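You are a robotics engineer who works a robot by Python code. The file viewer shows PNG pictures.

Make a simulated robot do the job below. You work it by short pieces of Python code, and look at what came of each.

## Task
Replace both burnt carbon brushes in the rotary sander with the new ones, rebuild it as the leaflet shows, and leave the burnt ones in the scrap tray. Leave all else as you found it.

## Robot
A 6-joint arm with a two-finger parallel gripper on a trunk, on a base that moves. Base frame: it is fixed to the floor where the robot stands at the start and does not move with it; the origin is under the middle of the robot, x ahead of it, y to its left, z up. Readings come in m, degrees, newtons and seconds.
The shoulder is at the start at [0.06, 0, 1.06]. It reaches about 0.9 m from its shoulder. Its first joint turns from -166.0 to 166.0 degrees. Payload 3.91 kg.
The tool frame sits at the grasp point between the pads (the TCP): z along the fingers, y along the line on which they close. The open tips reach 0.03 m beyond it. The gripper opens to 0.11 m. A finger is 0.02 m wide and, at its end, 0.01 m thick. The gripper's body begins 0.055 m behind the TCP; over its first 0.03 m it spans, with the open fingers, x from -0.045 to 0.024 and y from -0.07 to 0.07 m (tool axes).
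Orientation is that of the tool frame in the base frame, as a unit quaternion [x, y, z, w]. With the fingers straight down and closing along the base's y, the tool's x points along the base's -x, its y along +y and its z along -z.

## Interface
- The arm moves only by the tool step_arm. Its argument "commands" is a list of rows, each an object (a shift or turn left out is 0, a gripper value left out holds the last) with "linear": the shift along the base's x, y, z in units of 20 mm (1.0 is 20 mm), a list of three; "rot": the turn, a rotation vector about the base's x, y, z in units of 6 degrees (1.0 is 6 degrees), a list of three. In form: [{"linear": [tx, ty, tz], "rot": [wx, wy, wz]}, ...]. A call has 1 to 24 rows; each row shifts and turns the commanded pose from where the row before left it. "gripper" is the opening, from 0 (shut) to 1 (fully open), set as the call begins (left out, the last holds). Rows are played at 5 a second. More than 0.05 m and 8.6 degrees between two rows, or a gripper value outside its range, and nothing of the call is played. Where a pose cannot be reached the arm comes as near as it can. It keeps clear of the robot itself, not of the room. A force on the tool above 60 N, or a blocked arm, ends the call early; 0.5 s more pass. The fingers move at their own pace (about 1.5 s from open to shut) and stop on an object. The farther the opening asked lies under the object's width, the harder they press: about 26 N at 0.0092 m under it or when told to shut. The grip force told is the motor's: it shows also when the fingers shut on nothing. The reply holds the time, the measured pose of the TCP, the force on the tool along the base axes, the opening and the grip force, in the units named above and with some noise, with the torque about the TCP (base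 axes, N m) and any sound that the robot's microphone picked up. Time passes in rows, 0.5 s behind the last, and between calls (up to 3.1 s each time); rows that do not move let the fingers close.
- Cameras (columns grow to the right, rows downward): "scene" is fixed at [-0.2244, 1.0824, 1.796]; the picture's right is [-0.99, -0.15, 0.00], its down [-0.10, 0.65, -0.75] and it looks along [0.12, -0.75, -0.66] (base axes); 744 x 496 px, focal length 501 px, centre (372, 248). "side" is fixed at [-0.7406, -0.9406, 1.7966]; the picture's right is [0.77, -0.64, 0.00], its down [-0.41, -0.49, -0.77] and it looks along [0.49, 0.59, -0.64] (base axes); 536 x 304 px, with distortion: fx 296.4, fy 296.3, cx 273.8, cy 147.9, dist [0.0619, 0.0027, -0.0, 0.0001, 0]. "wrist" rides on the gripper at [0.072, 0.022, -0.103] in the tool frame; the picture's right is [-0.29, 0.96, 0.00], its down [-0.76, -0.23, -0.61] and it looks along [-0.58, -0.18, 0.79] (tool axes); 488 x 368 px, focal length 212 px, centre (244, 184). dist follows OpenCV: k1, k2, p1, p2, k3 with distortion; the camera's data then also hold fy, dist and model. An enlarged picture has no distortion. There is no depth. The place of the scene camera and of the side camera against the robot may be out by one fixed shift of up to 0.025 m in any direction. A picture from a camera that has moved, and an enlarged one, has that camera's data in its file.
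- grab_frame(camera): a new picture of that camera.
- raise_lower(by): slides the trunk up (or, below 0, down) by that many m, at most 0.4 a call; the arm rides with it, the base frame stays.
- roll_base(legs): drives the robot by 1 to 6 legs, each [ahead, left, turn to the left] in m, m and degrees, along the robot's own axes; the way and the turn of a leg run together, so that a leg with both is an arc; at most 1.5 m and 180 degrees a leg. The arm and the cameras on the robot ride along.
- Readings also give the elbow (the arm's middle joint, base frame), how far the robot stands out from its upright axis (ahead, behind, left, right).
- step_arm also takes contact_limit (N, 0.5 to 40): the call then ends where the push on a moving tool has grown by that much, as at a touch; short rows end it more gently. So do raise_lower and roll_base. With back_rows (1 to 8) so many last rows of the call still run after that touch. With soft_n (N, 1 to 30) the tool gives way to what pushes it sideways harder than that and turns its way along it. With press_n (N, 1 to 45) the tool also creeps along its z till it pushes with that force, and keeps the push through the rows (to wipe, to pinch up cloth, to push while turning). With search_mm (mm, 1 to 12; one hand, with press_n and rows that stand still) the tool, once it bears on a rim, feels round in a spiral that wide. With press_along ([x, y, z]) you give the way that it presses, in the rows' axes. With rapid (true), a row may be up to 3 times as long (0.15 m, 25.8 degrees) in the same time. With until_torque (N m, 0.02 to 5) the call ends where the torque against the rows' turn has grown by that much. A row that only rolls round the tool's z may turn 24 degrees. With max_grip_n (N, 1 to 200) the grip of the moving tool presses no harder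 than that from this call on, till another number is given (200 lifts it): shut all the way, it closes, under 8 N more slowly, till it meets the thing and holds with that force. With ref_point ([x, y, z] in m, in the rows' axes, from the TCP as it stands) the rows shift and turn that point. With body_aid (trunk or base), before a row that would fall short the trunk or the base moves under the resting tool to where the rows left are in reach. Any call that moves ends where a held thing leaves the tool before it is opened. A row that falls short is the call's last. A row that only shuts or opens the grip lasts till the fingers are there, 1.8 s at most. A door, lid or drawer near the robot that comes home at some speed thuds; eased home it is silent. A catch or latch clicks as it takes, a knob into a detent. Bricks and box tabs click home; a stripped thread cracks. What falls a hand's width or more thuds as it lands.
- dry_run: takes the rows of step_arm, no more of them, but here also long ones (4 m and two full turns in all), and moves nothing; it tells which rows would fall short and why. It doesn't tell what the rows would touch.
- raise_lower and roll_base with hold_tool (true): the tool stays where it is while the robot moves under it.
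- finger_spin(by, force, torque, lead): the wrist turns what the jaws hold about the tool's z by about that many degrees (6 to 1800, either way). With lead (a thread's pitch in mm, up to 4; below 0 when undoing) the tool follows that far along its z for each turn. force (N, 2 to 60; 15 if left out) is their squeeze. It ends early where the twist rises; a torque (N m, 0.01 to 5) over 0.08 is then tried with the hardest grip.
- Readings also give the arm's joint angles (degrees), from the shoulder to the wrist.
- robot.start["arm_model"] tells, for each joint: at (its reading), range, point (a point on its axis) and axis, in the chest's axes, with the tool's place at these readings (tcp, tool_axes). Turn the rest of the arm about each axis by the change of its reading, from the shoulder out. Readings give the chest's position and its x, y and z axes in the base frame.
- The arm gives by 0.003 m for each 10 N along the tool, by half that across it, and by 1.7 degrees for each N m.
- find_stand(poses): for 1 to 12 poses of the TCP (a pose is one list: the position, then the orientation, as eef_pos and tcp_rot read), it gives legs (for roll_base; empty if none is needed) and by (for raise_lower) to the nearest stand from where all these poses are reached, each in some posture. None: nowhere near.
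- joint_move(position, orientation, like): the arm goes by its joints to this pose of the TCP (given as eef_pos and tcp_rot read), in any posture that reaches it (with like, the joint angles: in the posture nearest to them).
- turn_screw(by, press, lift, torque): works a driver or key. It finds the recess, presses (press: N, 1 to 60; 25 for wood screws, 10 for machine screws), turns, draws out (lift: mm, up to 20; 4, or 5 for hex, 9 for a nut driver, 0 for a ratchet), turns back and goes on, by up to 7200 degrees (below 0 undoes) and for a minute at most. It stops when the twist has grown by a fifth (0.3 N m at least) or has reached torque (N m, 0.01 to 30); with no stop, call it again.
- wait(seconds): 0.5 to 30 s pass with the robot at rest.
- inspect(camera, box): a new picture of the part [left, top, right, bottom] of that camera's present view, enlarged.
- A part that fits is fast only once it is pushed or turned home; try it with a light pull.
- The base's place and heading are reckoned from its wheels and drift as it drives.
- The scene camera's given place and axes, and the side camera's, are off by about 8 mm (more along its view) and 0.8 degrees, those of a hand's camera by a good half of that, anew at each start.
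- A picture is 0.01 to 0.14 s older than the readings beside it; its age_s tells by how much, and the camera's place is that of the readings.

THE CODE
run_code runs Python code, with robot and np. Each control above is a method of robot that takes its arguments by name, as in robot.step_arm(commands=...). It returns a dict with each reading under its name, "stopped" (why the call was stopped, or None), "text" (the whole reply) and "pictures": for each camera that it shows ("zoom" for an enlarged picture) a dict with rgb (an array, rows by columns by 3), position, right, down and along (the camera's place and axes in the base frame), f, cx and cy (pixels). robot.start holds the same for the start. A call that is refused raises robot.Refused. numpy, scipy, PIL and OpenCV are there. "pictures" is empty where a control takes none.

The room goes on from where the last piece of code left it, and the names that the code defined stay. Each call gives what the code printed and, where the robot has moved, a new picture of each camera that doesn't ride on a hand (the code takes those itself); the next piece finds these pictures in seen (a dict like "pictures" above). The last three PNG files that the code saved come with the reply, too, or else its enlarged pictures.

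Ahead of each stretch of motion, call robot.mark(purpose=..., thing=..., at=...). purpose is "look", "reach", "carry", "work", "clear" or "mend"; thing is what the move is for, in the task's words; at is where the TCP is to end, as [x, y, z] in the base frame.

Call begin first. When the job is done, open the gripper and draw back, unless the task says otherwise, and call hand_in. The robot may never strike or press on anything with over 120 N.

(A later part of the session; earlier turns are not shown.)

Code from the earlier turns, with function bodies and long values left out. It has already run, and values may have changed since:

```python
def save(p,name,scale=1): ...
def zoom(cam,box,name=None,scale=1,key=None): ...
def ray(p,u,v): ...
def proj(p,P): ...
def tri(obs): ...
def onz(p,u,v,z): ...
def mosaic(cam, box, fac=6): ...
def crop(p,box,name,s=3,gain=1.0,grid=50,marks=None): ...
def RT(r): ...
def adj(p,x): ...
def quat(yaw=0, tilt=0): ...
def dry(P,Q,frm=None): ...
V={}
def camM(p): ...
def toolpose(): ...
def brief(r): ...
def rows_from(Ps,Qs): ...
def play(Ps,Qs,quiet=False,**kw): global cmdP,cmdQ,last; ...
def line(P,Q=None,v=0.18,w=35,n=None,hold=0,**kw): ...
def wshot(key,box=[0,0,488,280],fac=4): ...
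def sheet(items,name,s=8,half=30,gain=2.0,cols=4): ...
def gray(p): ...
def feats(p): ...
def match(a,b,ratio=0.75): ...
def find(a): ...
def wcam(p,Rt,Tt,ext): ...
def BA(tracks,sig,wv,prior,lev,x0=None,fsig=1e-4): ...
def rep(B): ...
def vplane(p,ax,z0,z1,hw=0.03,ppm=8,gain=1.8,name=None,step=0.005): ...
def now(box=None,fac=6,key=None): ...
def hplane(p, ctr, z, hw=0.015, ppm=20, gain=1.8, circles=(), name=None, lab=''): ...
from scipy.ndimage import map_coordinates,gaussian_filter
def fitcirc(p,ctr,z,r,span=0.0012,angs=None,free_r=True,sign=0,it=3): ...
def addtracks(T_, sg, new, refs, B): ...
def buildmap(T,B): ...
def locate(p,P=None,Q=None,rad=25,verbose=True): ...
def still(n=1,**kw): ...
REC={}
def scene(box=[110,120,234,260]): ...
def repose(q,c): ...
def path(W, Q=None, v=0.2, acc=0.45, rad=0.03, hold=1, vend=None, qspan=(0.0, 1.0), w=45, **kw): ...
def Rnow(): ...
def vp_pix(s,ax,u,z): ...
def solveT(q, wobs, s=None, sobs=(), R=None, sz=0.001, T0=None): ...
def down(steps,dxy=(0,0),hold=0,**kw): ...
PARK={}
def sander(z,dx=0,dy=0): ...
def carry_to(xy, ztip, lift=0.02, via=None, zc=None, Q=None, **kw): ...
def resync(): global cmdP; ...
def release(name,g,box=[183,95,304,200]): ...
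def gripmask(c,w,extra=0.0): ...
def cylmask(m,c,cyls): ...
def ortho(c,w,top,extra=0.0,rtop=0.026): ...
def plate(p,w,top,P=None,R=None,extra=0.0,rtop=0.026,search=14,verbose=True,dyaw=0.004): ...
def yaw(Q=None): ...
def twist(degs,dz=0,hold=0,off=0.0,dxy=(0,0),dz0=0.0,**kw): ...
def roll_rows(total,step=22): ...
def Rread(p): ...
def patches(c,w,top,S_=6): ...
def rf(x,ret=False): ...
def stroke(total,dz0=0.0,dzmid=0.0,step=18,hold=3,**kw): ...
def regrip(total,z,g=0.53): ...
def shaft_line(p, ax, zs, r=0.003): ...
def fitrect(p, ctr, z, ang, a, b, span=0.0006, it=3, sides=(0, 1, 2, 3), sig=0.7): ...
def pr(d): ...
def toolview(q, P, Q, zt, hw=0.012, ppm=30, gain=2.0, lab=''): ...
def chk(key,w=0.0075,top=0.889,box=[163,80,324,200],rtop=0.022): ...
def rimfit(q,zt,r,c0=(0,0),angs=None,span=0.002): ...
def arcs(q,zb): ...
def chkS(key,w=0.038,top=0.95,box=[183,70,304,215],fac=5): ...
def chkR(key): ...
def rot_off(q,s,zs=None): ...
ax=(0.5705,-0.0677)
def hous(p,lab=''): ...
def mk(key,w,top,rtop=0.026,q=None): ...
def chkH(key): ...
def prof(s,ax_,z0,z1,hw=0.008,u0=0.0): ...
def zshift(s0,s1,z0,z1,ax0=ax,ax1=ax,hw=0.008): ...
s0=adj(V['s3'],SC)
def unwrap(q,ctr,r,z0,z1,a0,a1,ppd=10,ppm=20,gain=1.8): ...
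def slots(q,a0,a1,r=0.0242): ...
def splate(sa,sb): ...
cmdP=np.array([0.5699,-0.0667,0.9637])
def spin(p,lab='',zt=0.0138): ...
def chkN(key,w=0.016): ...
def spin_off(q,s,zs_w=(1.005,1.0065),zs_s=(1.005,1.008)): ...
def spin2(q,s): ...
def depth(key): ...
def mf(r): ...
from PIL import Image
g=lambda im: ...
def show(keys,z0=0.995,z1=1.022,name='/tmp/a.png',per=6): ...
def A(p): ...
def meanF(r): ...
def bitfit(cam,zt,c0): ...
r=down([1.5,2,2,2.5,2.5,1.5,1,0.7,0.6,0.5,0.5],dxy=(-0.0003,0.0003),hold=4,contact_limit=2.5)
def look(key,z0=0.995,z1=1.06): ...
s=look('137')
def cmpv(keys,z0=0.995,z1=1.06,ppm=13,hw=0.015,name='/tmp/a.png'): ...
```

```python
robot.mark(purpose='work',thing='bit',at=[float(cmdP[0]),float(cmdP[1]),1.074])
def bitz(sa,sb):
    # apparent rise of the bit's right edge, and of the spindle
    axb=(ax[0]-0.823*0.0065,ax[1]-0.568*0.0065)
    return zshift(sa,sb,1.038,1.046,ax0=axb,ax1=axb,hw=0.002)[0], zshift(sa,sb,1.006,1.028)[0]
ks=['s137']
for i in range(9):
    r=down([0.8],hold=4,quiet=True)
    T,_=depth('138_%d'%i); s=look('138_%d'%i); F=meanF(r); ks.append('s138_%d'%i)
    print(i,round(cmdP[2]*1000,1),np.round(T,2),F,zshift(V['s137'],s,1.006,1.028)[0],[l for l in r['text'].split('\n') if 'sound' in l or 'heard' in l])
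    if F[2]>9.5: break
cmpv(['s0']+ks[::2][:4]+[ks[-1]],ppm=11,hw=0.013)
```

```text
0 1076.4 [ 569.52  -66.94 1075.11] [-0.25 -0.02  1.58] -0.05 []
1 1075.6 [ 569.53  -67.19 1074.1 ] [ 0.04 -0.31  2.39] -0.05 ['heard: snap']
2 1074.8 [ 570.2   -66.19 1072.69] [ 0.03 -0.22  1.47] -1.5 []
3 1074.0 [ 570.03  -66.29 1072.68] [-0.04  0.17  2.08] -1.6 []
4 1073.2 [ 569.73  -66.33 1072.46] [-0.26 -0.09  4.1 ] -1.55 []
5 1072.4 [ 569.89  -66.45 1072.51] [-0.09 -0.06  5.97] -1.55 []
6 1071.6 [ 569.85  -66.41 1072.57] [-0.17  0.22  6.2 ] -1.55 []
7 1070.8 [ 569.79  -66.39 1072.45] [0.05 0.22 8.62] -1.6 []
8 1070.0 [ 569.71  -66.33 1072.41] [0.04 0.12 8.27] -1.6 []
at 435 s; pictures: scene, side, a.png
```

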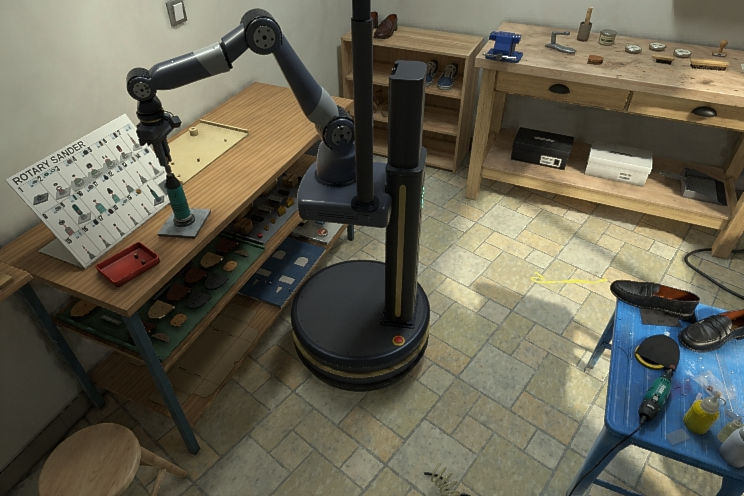

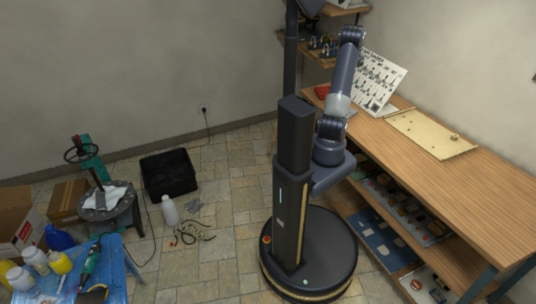

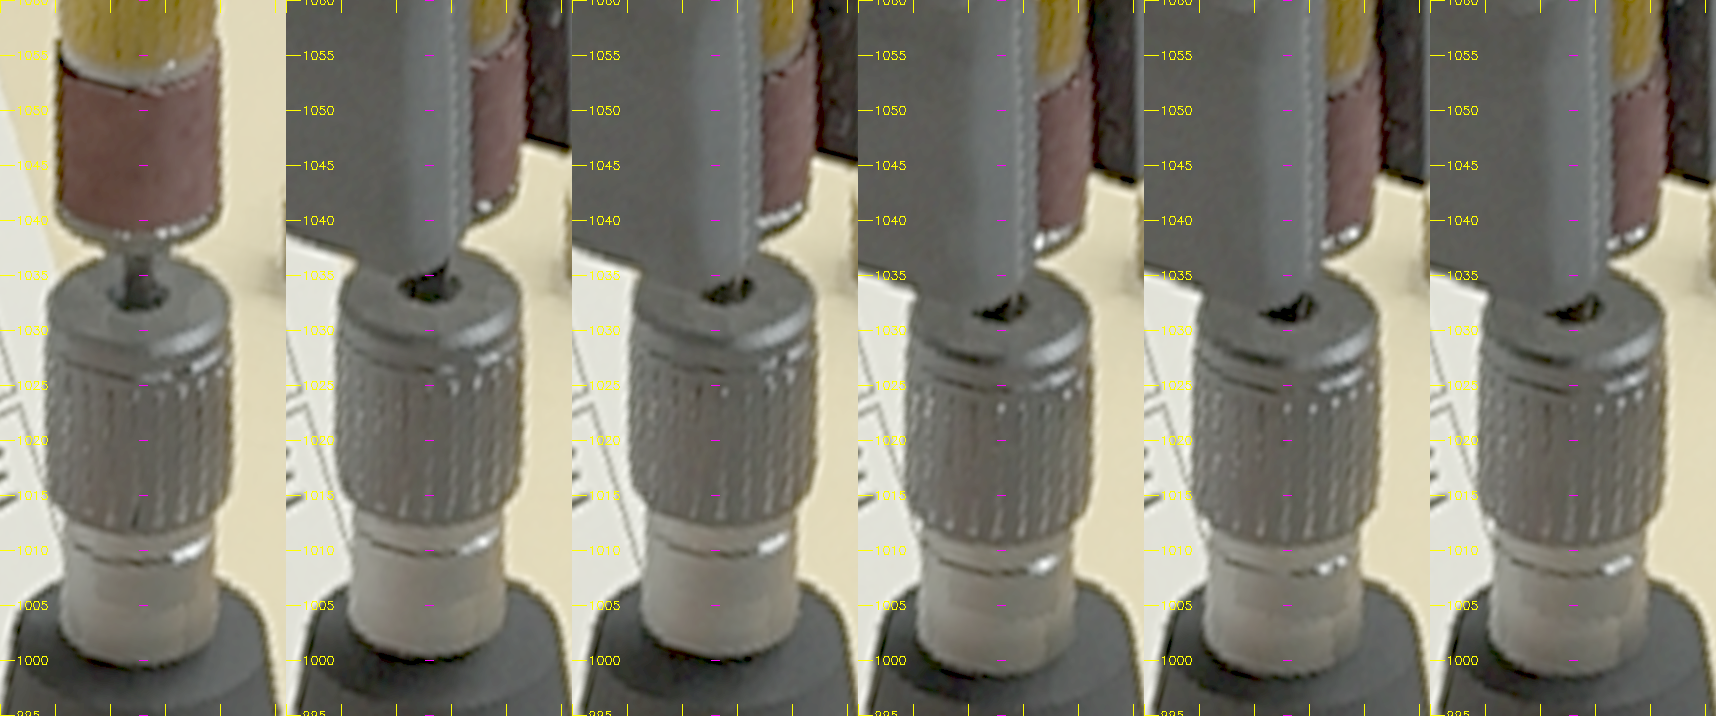

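```python
im,cam=toolview(V['q135'],0,0,0.007,hw=0.012,ppm=30)
print(np.round(fitcirc(cam,(0.001,0),-0.007,0.0028,span=0.0006)[0]*1000,2))
```

```text
[ 0.86 -0.04  3.12]
at 435 s; pictures: none, as the robot has not moved
```

```python
robot.mark(purpose='work',thing='spindle',at=[float(cmdP[0]),float(cmdP[1]),1.074])
r=twist([-4]+[-7]*17+[-4],hold=2,off=0.0007,dz0=0.0008,until_torque=0.2)
print(r['text']); print(yaw())
s=look('139'); cmpv(['s0','s138_8','s139'])
```

```text
t=439.0 eef=[0.5711, -0.0663, 1.0739] cam=[ 0.5719 -0.0677  1.0743] cmd=[ 0.5716 -0.0656  1.0708] rotErr=[ 0.   -0.39  0.3 ] F=[0.0, -0.4, 8.5] M=[0.02, 0.03, -0.02] w=0.0146 g=26.5 stop=None mean force: [-0.23, -0.1, 8.22] | joints allow a turn about the tool's z of: [10.0, -330.0]
time: 439.0
eef_pos: [0.5711, -0.0663, 1.0739]
tcp_rot: [0.894, 0.448, 0.004, 0.001]
ft_force: [0.0, -0.4, 8.5]
mean force: [-0.23, -0.1, 8.22]
ft_torque: [0.02, 0.03, -0.02]
width: 0.0146
grasp_force: 26.5
joint angles: [-31.0, 36.0, 0.0, 64.8, -0.2, 78.7, 156.8]
elbow: [0.29, -0.2334, 1.3716]
joints allow a turn about the tool's z of: [10.0, -330.0]
trunk travel left (down, up): [-0.5, 0.09]
robot x, y, heading: [0.0632, -0.3259, -1.0]
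stands out: [0.587, 0.296, 0.334, 0.296]
chest position: [0.0647, -0.3233, 1.0608]
chest axes: [[0.9999, -0.017, -0.0003], [0.017, 0.9999, -0.0008], [0.0003, 0.0008, 1.0]]
-127.00000000000001
at 439 s; pictures: scene, side, a.png
```

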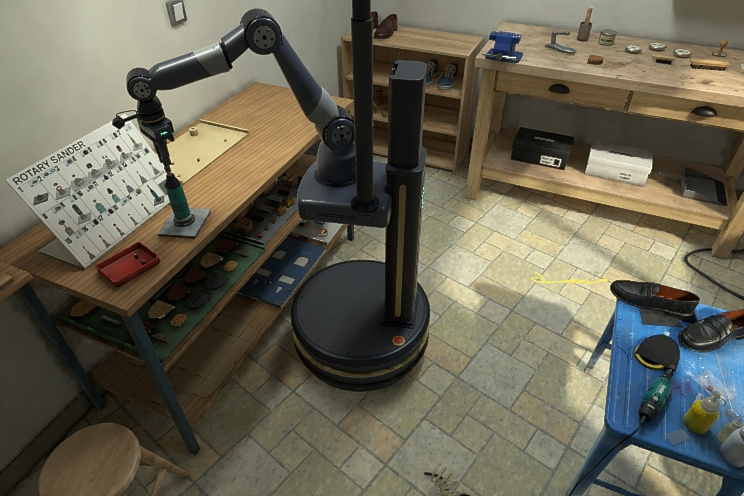

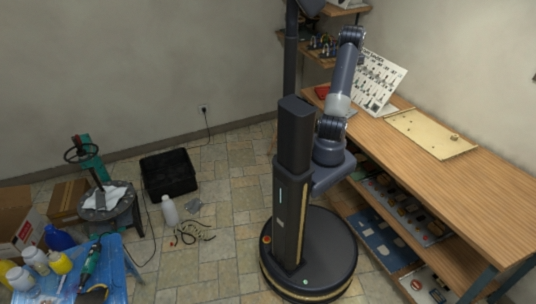

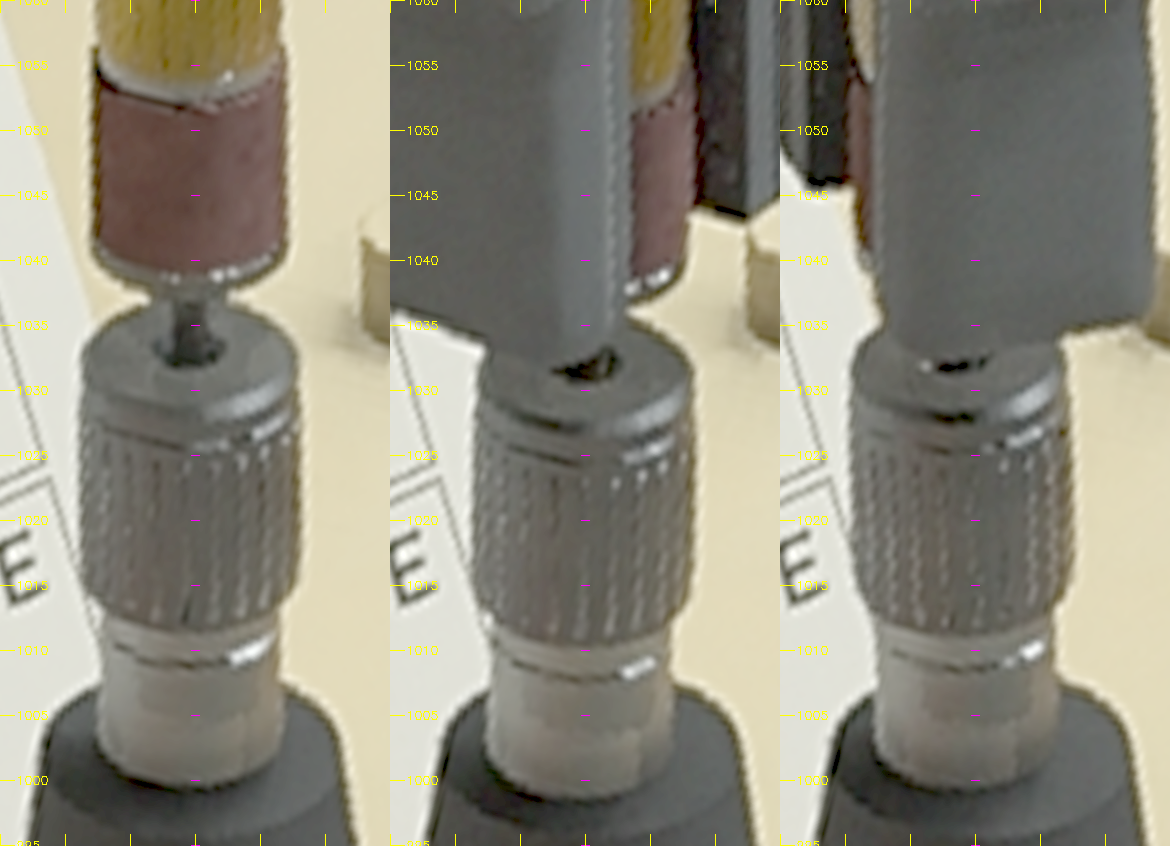

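```python
import cv2
def shift2(sa,sb,z0,z1,hw,ppm=20,mask=None):
    A=vplane(sa,ax,z0,z1,hw=hw,ppm=ppm,gain=1.0,step=1.0) if False else None
    def img(p):
        d=np.r_[np.array(ax)-p['position'][:2],0]; d/=np.linalg.norm(d); e=np.cross(d,[0,0,1])
        us=np.arange(-hw,hw,1e-3/ppm); zs=np.arange(z1,z0,-1e-3/ppm)
        P=np.r_[ax,0][None,None]+us[None,:,None]*e+zs[:,None,None]*np.array([0,0,1.])
        uv=proj(p,P)-0.5; gr=p['rgb'].astype(float).mean(-1)
        return np.log(8+map_coordinates(gr,[uv[...,1],uv[...,0]],order=3)).astype(np.float32)
    a,b=img(sa),img(sb); 
    hp=lambda x: gaussian_filter(x,3)-gaussian_filter(x,20)
    a,b=hp(a),hp(b); m=int(2*ppm)
    R=cv2.matchTemplate(b,a[m:-m,m:-m],cv2.TM_CCOEFF_NORMED); i,j=np.unravel_index(R.argmax(),R.shape)
    return round((j-m)/ppm,2),round(-(i-m)/ppm,2),round(float(R.max()),2)
print('state  nose(u,a)  housing rings(u,a)  spindle(u,a)')
for k in ['s8','s110','s116','s127','s108','s125','s132','s109','s126','s138_3','s138_8','s139']:
    try: print(k, shift2(s0,V[k],0.99,1.0,0.016), shift2(s0,V[k],0.955,0.985,0.03) , shift2(s0,V[k],1.004,1.017,0.0105))
    except Exception as e: print(k,e)
for k in ['v11','v12','v13','v111','v117','v128','v110','v116','v127','v108','v125']:
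    print(k,np.round(V[k]['position'],4),V[k]['rgb'].shape)
```

```text
state  nose(u,a)  housing rings(u,a)  spindle(u,a)
code219:10: RuntimeWarning: invalid value encountered in log
  return np.log(8+map_coordinates(gr,[uv[...,1],uv[...,0]],order=3)).astype(np.float32)
s8 (np.float64(0.0), np.float64(0.05), 0.96) (np.float64(-2.0), np.float64(2.0), 0.0) (np.float64(0.1), np.float64(0.0), 0.92)
s110 (np.float64(0.7), np.float64(0.15), 0.92) (np.float64(0.6), np.float64(0.4), 0.62) (np.float64(1.0), np.float64(-0.4), 0.79)
s116 (np.float64(0.7), np.float64(0.2), 0.92) (np.float64(0.6), np.float64(0.4), 0.63) (np.float64(1.6), np.float64(-0.45), 0.8)
s127 (np.float64(0.7), np.float64(0.15), 0.92) (np.float64(0.6), np.float64(0.4), 0.62) (np.float64(-0.15), np.float64(-0.4), 0.78)
s108 (np.float64(0.7), np.float64(0.2), 0.93) (np.float64(0.6), np.float64(0.45), 0.63) (np.float64(0.75), np.float64(1.15), 0.64)
s125 (np.float64(0.7), np.float64(0.2), 0.93) (np.float64(0.6), np.float64(0.4), 0.62) (np.float64(-0.05), np.float64(1.35), 0.68)
s132 (np.float64(0.75), np.float64(0.25), 0.92) (np.float64(0.6), np.float64(0.4), 0.61) (np.float64(-0.05), np.float64(0.9), 0.74)
s109 (np.float64(0.7), np.float64(0.05), 0.91) (np.float64(0.6), np.float64(0.45), 0.63) (np.float64(-0.15), np.float64(-0.85), 0.71)
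s126 (np.float64(0.7), np.float64(0.2), 0.93) (np.float64(0.6), np.float64(0.45), 0.62) (np.float64(0.15), np.float64(-0.6), 0.79)
s138_3 (np.float64(0.7), np.float64(0.05), 0.89) (np.float64(0.6), np.float64(0.5), 0.59) (np.float64(0.05), np.float64(-0.9), 0.63)
s138_8 (np.float64(0.7), np.float64(0.05), 0.9) (np.float64(0.6), np.float64(0.55), 0.59) (np.float64(0.15), np.float64(-1.0), 0.59)
s139 (np.float64(0.75), np.float64(0.2), 0.93) (np.float64(0.6), np.float64(0.5), 0.59) (np.float64(-0.4), np.float64(-0.25), 0.68)
v11 [ 0.4973 -0.0469  1.152 ] (1104, 1464, 3)
v12 [ 0.4988 -0.047   1.1723] (1104, 1464, 3)
v13 [ 0.4983 -0.0476  1.1016] (1104, 1464, 3)
v111 [ 0.4982 -0.0464  1.1509] (1120, 1952, 3)
v117 [ 0.4983 -0.047   1.1493] (1120, 1952, 3)
v128 [ 0.4985 -0.0463  1.1508] (1120, 1952, 3)
v110 [ 0.4973 -0.0438  1.1709] (1120, 1952, 3)
v116 [ 0.4992 -0.0455  1.1711] (1120, 1952, 3)
v127 [ 0.4985 -0.0476  1.1706] (1120, 1952, 3)
v108 [ 0.4987 -0.0461  1.174 ] (1120, 1952, 3)
v125 [ 0.4971 -0.0473  1.1728] (1120, 1952, 3)
at 439 s; pictures: none, as the robot has not moved
```

```python
sfull=scene(); V['s140']=sfull
for z0,z1,hw in [(0.99,1.0,0.016),(0.955,0.985,0.028),(0.905,0.94,0.028),(0.872,0.905,0.028),(0.84,0.868,0.03),(0.82,0.845,0.036)]:
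    print(z0,z1,shift2(s0,sfull,z0,z1,hw,ppm=10))
cmpv(['s0','s140'],z0=0.80,z1=1.01,ppm=5,hw=0.07)
def rel(k):
    p=V[k]; c=locate(p,verbose=False) if k!='v11' else locate(p,P=np.array([0.570,-0.0663,1.0481]),Q=quat(0),verbose=False)
    return c
for k,P in [('v11',(0.570,-0.0663,1.0481)),('v111',(0.570,-0.0677,1.049)),('v117',(0.5694,-0.0676,1.049)),('v128',(0.5701,-0.067,1.049))]:
    c=locate(V[k],P=np.array(P),Q=quat(0),verbose=False)
    n,e1=fitcirc(c,(0.5698,-0.0674),1.0033,0.0117,span=0.0012,angs=np.arange(95,235,3),free_r=False)
    h,e2=fitcirc(c,(0.5698,-0.0674),1.0338,0.0029,span=0.0012)
    o,e3=fitcirc(c,h[:2],1.0338,0.0082,span=0.0008,angs=np.r_[-100:60:4])
    print(k,'T',np.round(c['Tt']*1000,2),'nose',np.round(n*1000,2),round(e1,3),'hole',np.round(h*1000,2),round(e2,3),'rim',np.round(o*1000,2),round(e3,3),'rel',np.round((o-n)[:2]*1000,2))
```

```text
0.99 1.0 (np.float64(0.7), np.float64(0.1), 0.97)
0.955 0.985 (np.float64(0.6), np.float64(0.2), 0.83)
0.905 0.94 (np.float64(1.6), np.float64(0.3), 0.63)
0.872 0.905 (np.float64(0.7), np.float64(0.1), 0.98)
0.84 0.868 (np.float64(0.7), np.float64(0.0), 0.83)
0.82 0.845 (np.float64(0.8), np.float64(0.1), 0.93)
v11 T [ 570.31  -66.57 1047.5 ] nose [570.1  -66.83  11.7 ] 0.029 hole [570.33 -66.95   2.98] 0.022 rim [569.74 -66.74   8.45] 0.027 rel [-0.36  0.09]
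v111 T [ 569.6   -67.37 1046.41] nose [569.02 -67.33  11.7 ] 0.012 hole [568.64 -67.     2.97] 0.021 rim [568.06 -66.82   8.38] 0.032 rel [-0.96  0.51]
v117 T [ 568.36  -67.9  1045.13] nose [568.99 -67.14  11.7 ] 0.019 hole [568.06 -67.29   2.96] 0.02 rim [567.53 -67.11   8.35] 0.034 rel [-1.46  0.03]
v128 T [ 570.24  -67.54 1046.28] nose [569.25 -67.25  11.7 ] 0.027 hole [569.84 -66.4    2.96] 0.021 rim [569.31 -66.21   8.36] 0.035 rel [0.05 1.04]
at 439 s; pictures: a.png
```

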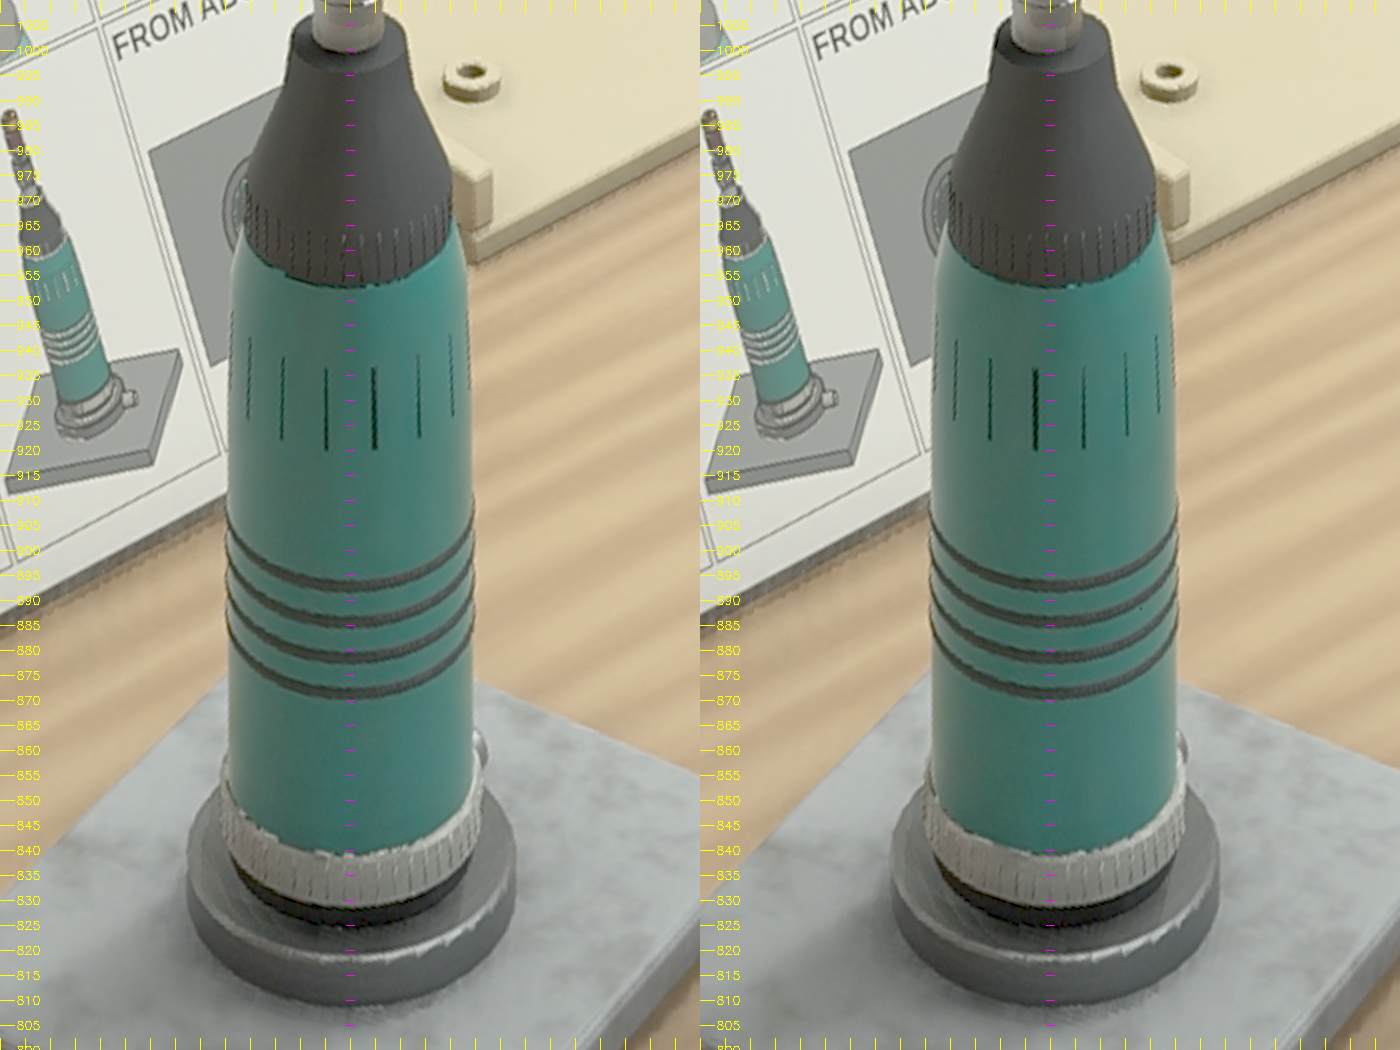

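```python
for D,n in ((REC,'REC'),(PARK,'PARK')):
    for k,v in D.items():
        print(n,k,{a:(np.round(b,4).tolist() if isinstance(b,np.ndarray) and b.size<4 else (b['rgb'].shape[:2] if isinstance(b,dict) and 'rgb' in b else type(b).__name__)) for a,b in v.items()})
def strip(ps,z0,z1,hw,ppm,name,labs=None,per=4):
    ims=[]
    for i,p in enumerate(ps):
        im=vplane(p,ax,z0,z1,hw=hw,ppm=ppm,gain=2.2).copy()
        cv2.putText(im,str(labs[i]) if labs else str(i),(60,im.shape[0]-10),cv2.FONT_HERSHEY_SIMPLEX,0.7,(0,255,0),2); ims.append(im)
    while len(ims)%per: ims.append(np.zeros_like(ims[0]))
    Image.fromarray(np.vstack([np.hstack(ims[i:i+per]) for i in range(0,len(ims),per)])).save(name)
ks=['s37','s38','s40','s41','s42','s43','s46','s47','s49','s50','s51','s52','s53','s55','s56','s57','s58','s61','s62','s63','s64','s65','s68','s69','s70','s71','s72','s74']
strip([V[k] for k in ks],0.84,0.93,0.033,4,'/tmp/a.png',ks,per=7)
```

```text
REC bit {'cmd': [0.5695, -0.0659, 1.072], 'T': [0.5697, -0.0668, 1.0718], 'R': 'ndarray', 'img': (366, 486)}
REC bit_up {'cmd': [0.5695, -0.0659, 1.114], 'T': [0.5703, -0.066, 1.113], 'R': 'ndarray', 'img': (510, 486), 's': (960, 744)}
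REC cnut {'cmd': [0.57, -0.0663, 1.0481], 'T': [0.5703, -0.0666, 1.0475], 'R': 'ndarray', 'img': (510, 486)}
REC cnut_up {'cmd': [0.57, -0.0666, 1.0691], 'T': [0.5707, -0.0672, 1.0686], 'R': 'ndarray', 'img': (510, 486), 's': (840, 744)}
REC nose {'cmd': [0.57, -0.0663, 0.9991], 'T': [0.5702, -0.0679, 0.9975], 'R': 'ndarray', 'img': (550, 605)}
REC housing {'cmd': [0.57, -0.0659, 0.9656], 'img': (1104, 1952), 'q': (600, 644)}
REC housing_free {'cmd': [0.5702, -0.0676, 0.9722], 'Q': 'Rotation', 'img': (1104, 976), 's': (840, 744), 'T': [0.5711, -0.0665, 0.9686]}
REC housing_up {'cmd': [0.5702, -0.0676, 1.1392], 'Q': 'Rotation', 'img': (1104, 976), 's': (1140, 744)}
REC rotor {'cmd': [0.5632, -0.0653, 1.0128], 'Q': 'Rotation', 'T': [0.564, -0.0644, 1.0119], 'R': 'ndarray', 'Tp': [0.5654, -0.0643, 1.0117], 'img': (780, 484)}
REC rotor_up {'cmd': [0.5632, -0.0653, 1.1098], 'Q': 'Rotation', 'T': [0.5638, -0.0646, 1.1111], 'R': 'ndarray', 'img': (1075, 605), 's': (1140, 744)}
REC stator {'cmd': [0.5694, -0.0675, 0.937], 'Q': 'Rotation', 'Tp': [0.5695, -0.0672, 0.9343], 'Rp': 'ndarray', 'img': (1104, 976)}
REC stator_up {'cmd': [0.5694, -0.0675, 0.97], 'Q': 'Rotation', 'Tp': [0.5698, -0.0686, 0.9668], 'Rp': 'ndarray', 'img': (1104, 976), 's': (720, 744)}
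REC A {'cmd': [0.5704, -0.0567, 0.9151], 'Q': 'Rotation', 'Tp': [0.5711, -0.0575, 0.9127], 'Rp': 'ndarray', 'img': (450, 486)}
REC A_up {'cmd': [0.5704, -0.0567, 0.9291], 'Q': 'Rotation', 'Tp': [0.5704, -0.0574, 0.9256], 'Rp': 'ndarray', 'img': (450, 486), 's': (720, 744)}
REC B {'cmd': [0.5716, -0.0785, 0.9152], 'Q': 'Rotation', 'Tp': [0.5704, -0.0795, 0.9131], 'Rp': 'ndarray', 'img': (720, 966)}
REC B_up {'cmd': [0.5716, -0.0785, 0.9292], 'Q': 'Rotation', 'Tp': [0.57, -0.0797, 0.9281], 'Rp': 'ndarray', 'img': (720, 966), 's': (840, 744)}
PARK bit {'cmd': [0.6808, -0.4252, 0.8881], 'Q': 'Rotation', 'img': (510, 486), 's': (600, 744)}
PARK spindle group {'cmd': [0.575, -0.416, 0.8617], 'Q': 'Rotation', 'img': (525, 605), 'held': (525, 605), 'box': 'list', 'g': 'float', 'read': [0.5758, -0.4165, 0.8612]}
PARK housing {'cmd': [0.415, -0.6, 0.9255], 'Q': 'Rotation', 'img': (975, 805), 'held': (975, 805), 'box': 'list', 'g': 'float', 'read': [0.4158, -0.6006, 0.9264]}
PARK rotor {'cmd': [0.7803, -0.6158, 0.9747], 'Q': 'Rotation', 'img': (975, 605), 'held': (975, 605), 'box': 'list', 'g': 'float', 'read': [0.7814, -0.6172, 0.9758]}
PARK stator {'cmd': [0.53, -0.26, 0.8767], 'Q': 'Rotation', 'img': (775, 805), 'held': (775, 805), 'box': 'list', 'g': 'float', 'read': [0.5302, -0.262, 0.877]}
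PARK first burnt brush {'cmd': [0.604, 0.13, 0.8635], 'Q': 'Rotation', 'img': (600, 805), 'held': (600, 805), 'box': 'list', 'g': 'float', 'read': [0.605, 0.1295, 0.8638]}
PARK second burnt brush {'cmd': [0.639, 0.11, 0.8643], 'Q': 'Rotation', 'img': (600, 805), 'held': (600, 805), 'box': 'list', 'g': 'float', 'read': [0.6396, 0.1089, 0.8645]}
PARK first new brush {'cmd': [0.5701, -0.0558, 0.916], 'Q': 'Rotation', 'img': (600, 805), 'held': (600, 805), 'box': 'list', 'g': 'float', 'read': [0.5701, -0.0574, 0.9165]}
PARK second new brush {'cmd': [0.571, -0.0774, 0.9163], 'Q': 'Rotation', 'img': (600, 805), 'held': (600, 805), 'box': 'list', 'g': 'float', 'read': [0.5713, -0.0781, 0.9197]}
PARK stator seated {'cmd': [0.5694, -0.0666, 0.9362], 'Q': 'Rotation', 'img': (775, 805), 'held': (775, 805), 'box': 'list', 'g': 'float', 'read': [0.5687, -0.0681, 0.9375]}
PARK rotor seated {'cmd': [0.5639, -0.0647, 1.0137], 'Q': 'Rotation', 'img': (975, 605), 'held': (975, 605), 'box': 'list', 'g': 'float', 'read': [0.5639, -0.0656, 1.013]}
at 439 s; pictures: a.png
```

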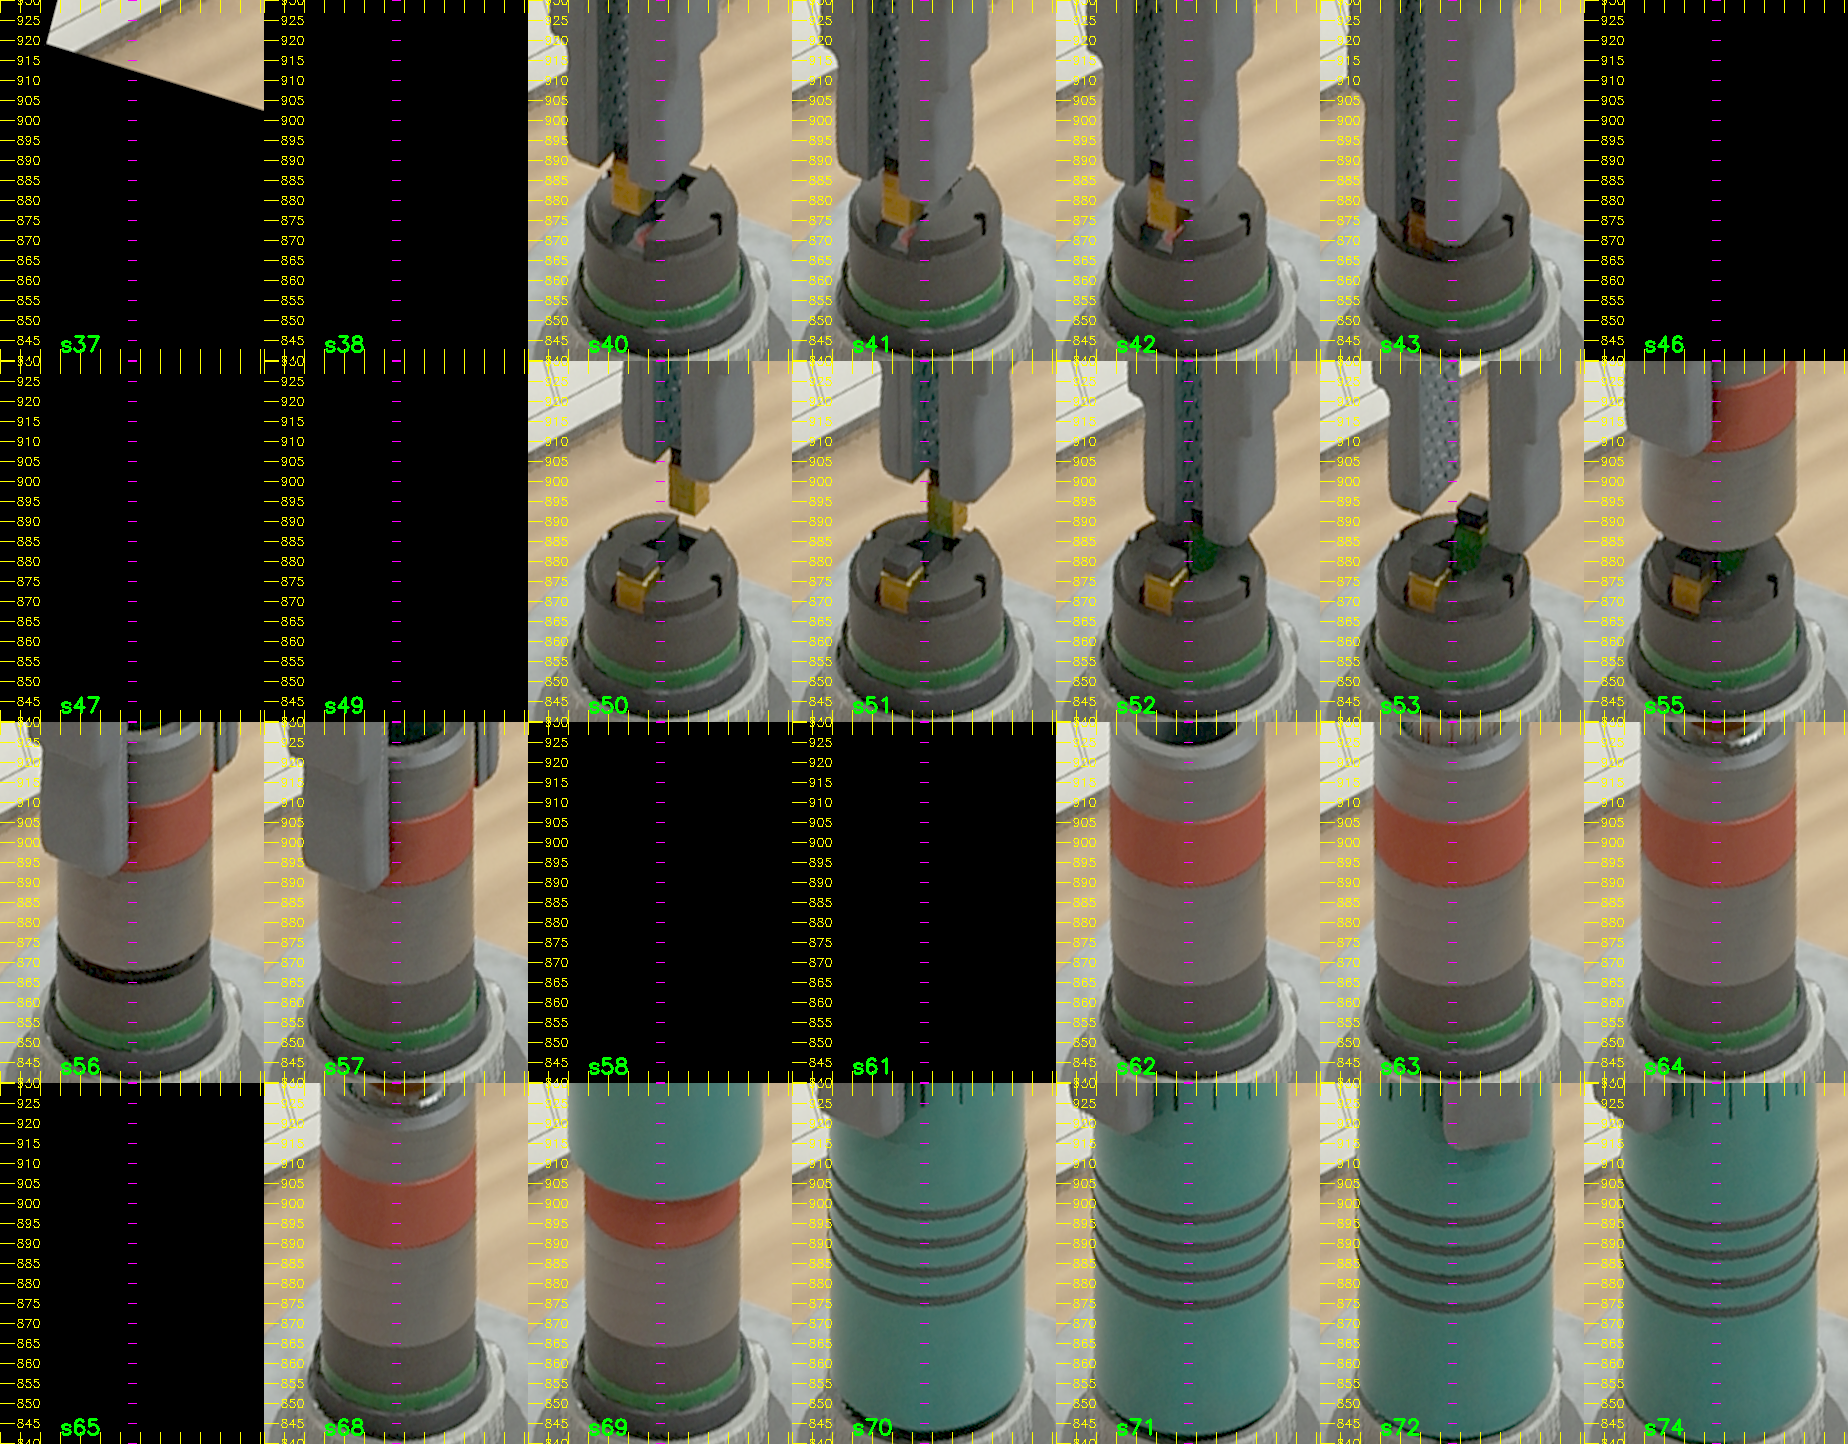

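```python
strip([REC['stator_up']['s'],REC['A_up']['s'],V['s50'],V['s53']],0.855,0.905,0.022,10,'/tmp/a.png',['burnt both','burnt B','new A','new both'],per=4)
strip([REC['housing_up']['s'],V['s68']],0.85,1.02,0.03,6,'/tmp/b.png',['before','after'],per=2)
print('stator',shift2(REC['housing_up']['s'],V['s68'],0.88,0.925,0.024,ppm=10))
print('base',shift2(REC['housing_up']['s'],V['s68'],0.835,0.862,0.03,ppm=10))
print('fan',shift2(REC['housing_up']['s'],V['s68'],0.93,0.965,0.024,ppm=10))
print('shaft top',shift2(REC['housing_up']['s'],V['s68'],1.003,1.018,0.007,ppm=20))
```

```text
stator (np.float64(0.0), np.float64(-0.3), 0.98)
base (np.float64(0.0), np.float64(0.0), 0.98)
fan (np.float64(0.3), np.float64(-0.2), 0.47)
shaft top (np.float64(1.35), np.float64(0.25), 0.24)
at 439 s; pictures: a.png, b.png
```

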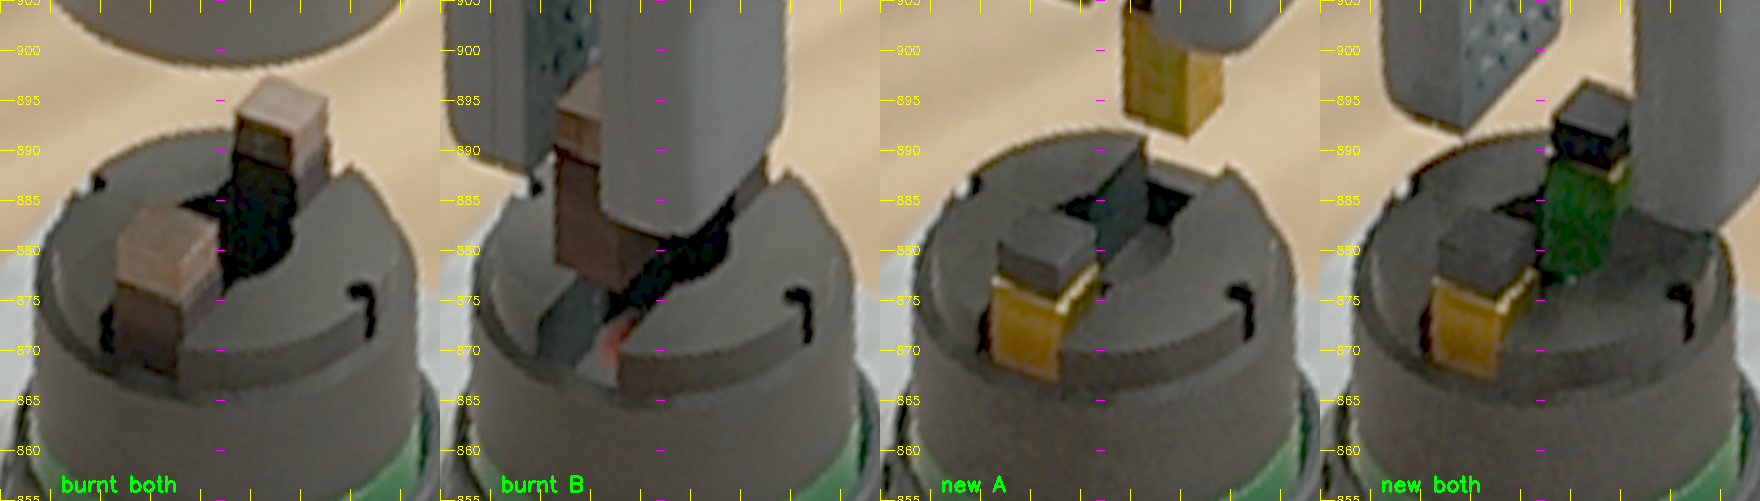

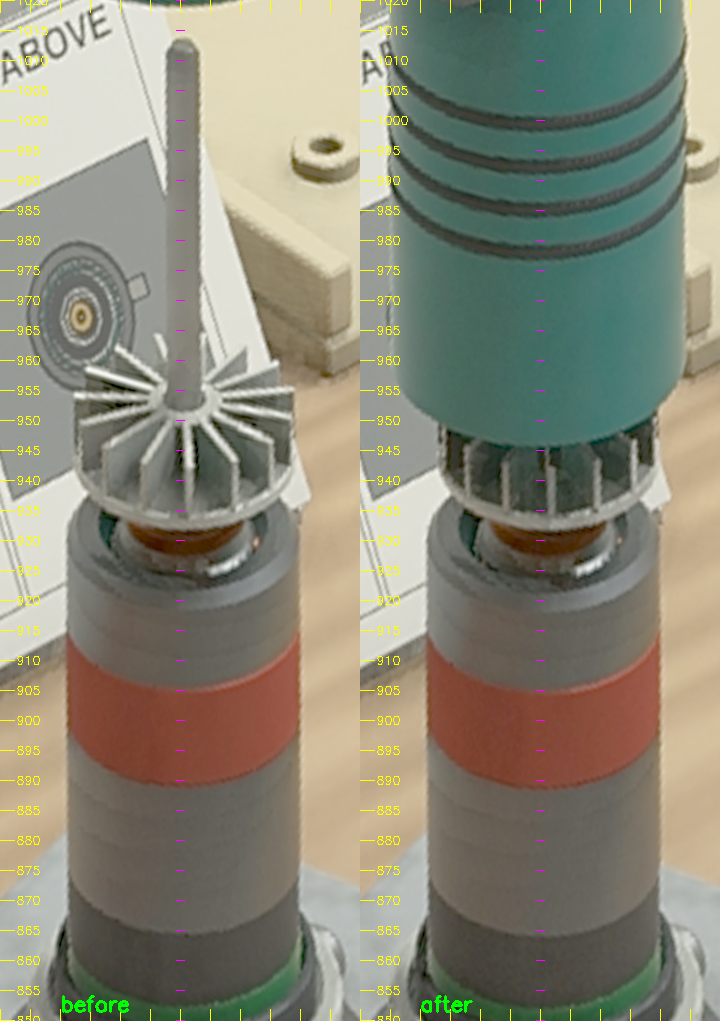

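```python
for k in ['v55','v56','v57','v62','v63','v64','q62','q63','q64','q57']:
    print(k,np.round(V[k]['position'],4),V[k]['rgb'].shape, V[k]['f'])
for k in ['rotor','rotor_up','stator','stator_up']:
    print(k,np.round(REC[k]['img']['position'],4),REC[k]['img']['rgb'].shape,REC[k]['img']['f'])
for k in ['stator seated','rotor seated']:
    print(k,np.round(PARK[k]['img']['position'],4),PARK[k]['img']['f'])
def fit(im,h): 
    return np.array(Image.fromarray(g(im)).resize((int(im.shape[1]*h/im.shape[0]),h),Image.LANCZOS))
Image.fromarray(np.hstack([fit(REC['rotor_up']['img']['rgb'],1000),fit(V['q62']['rgb'],1000),fit(PARK['rotor seated']['img']['rgb'],1000)])).save('/tmp/a.png')
Image.fromarray(np.hstack([fit(REC['stator']['img']['rgb'],900),fit(PARK['stator seated']['img']['rgb'],900)])).save('/tmp/b.png')
```

```text
v55 [ 0.4973 -0.0477  1.0589] (1120, 1952, 3) 848.8
v56 [ 0.498  -0.0456  1.0462] (1120, 1952, 3) 848.8
v57 [ 0.4977 -0.046   1.0404] (1120, 1952, 3) 848.8
v62 [ 0.4744 -0.003   1.1531] (1120, 1952, 3) 848.8
v63 [ 0.4735 -0.0015  1.0998] (1120, 1952, 3) 848.8
v64 [ 0.4753 -0.0018  1.077 ] (1120, 1952, 3) 848.8
q62 [0.4819 0.0015 1.1472] (900, 726, 3) 1273.1999999999998
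q63 [0.4813 0.0026 1.093 ] (900, 726, 3) 1273.1999999999998
q64 [0.4817 0.0015 1.0707] (900, 726, 3) 1273.1999999999998
q57 [ 0.5016 -0.0411  1.033 ] (725, 605, 3) 1061.0
rotor [0.4793 0.0007 1.07  ] (780, 484, 3) 848.8
rotor_up [0.4793 0.0006 1.1695] (1075, 605, 3) 1061.0
stator [ 0.5009 -0.041   1.0314] (1104, 976, 3) 848.8
stator_up [ 0.5012 -0.0424  1.0638] (1104, 976, 3) 848.8
stator seated [ 0.4999 -0.0418  1.033 ] 1061.0
rotor seated [0.4791 0.0002 1.0721] 1061.0
at 439 s; pictures: a.png, b.png
```

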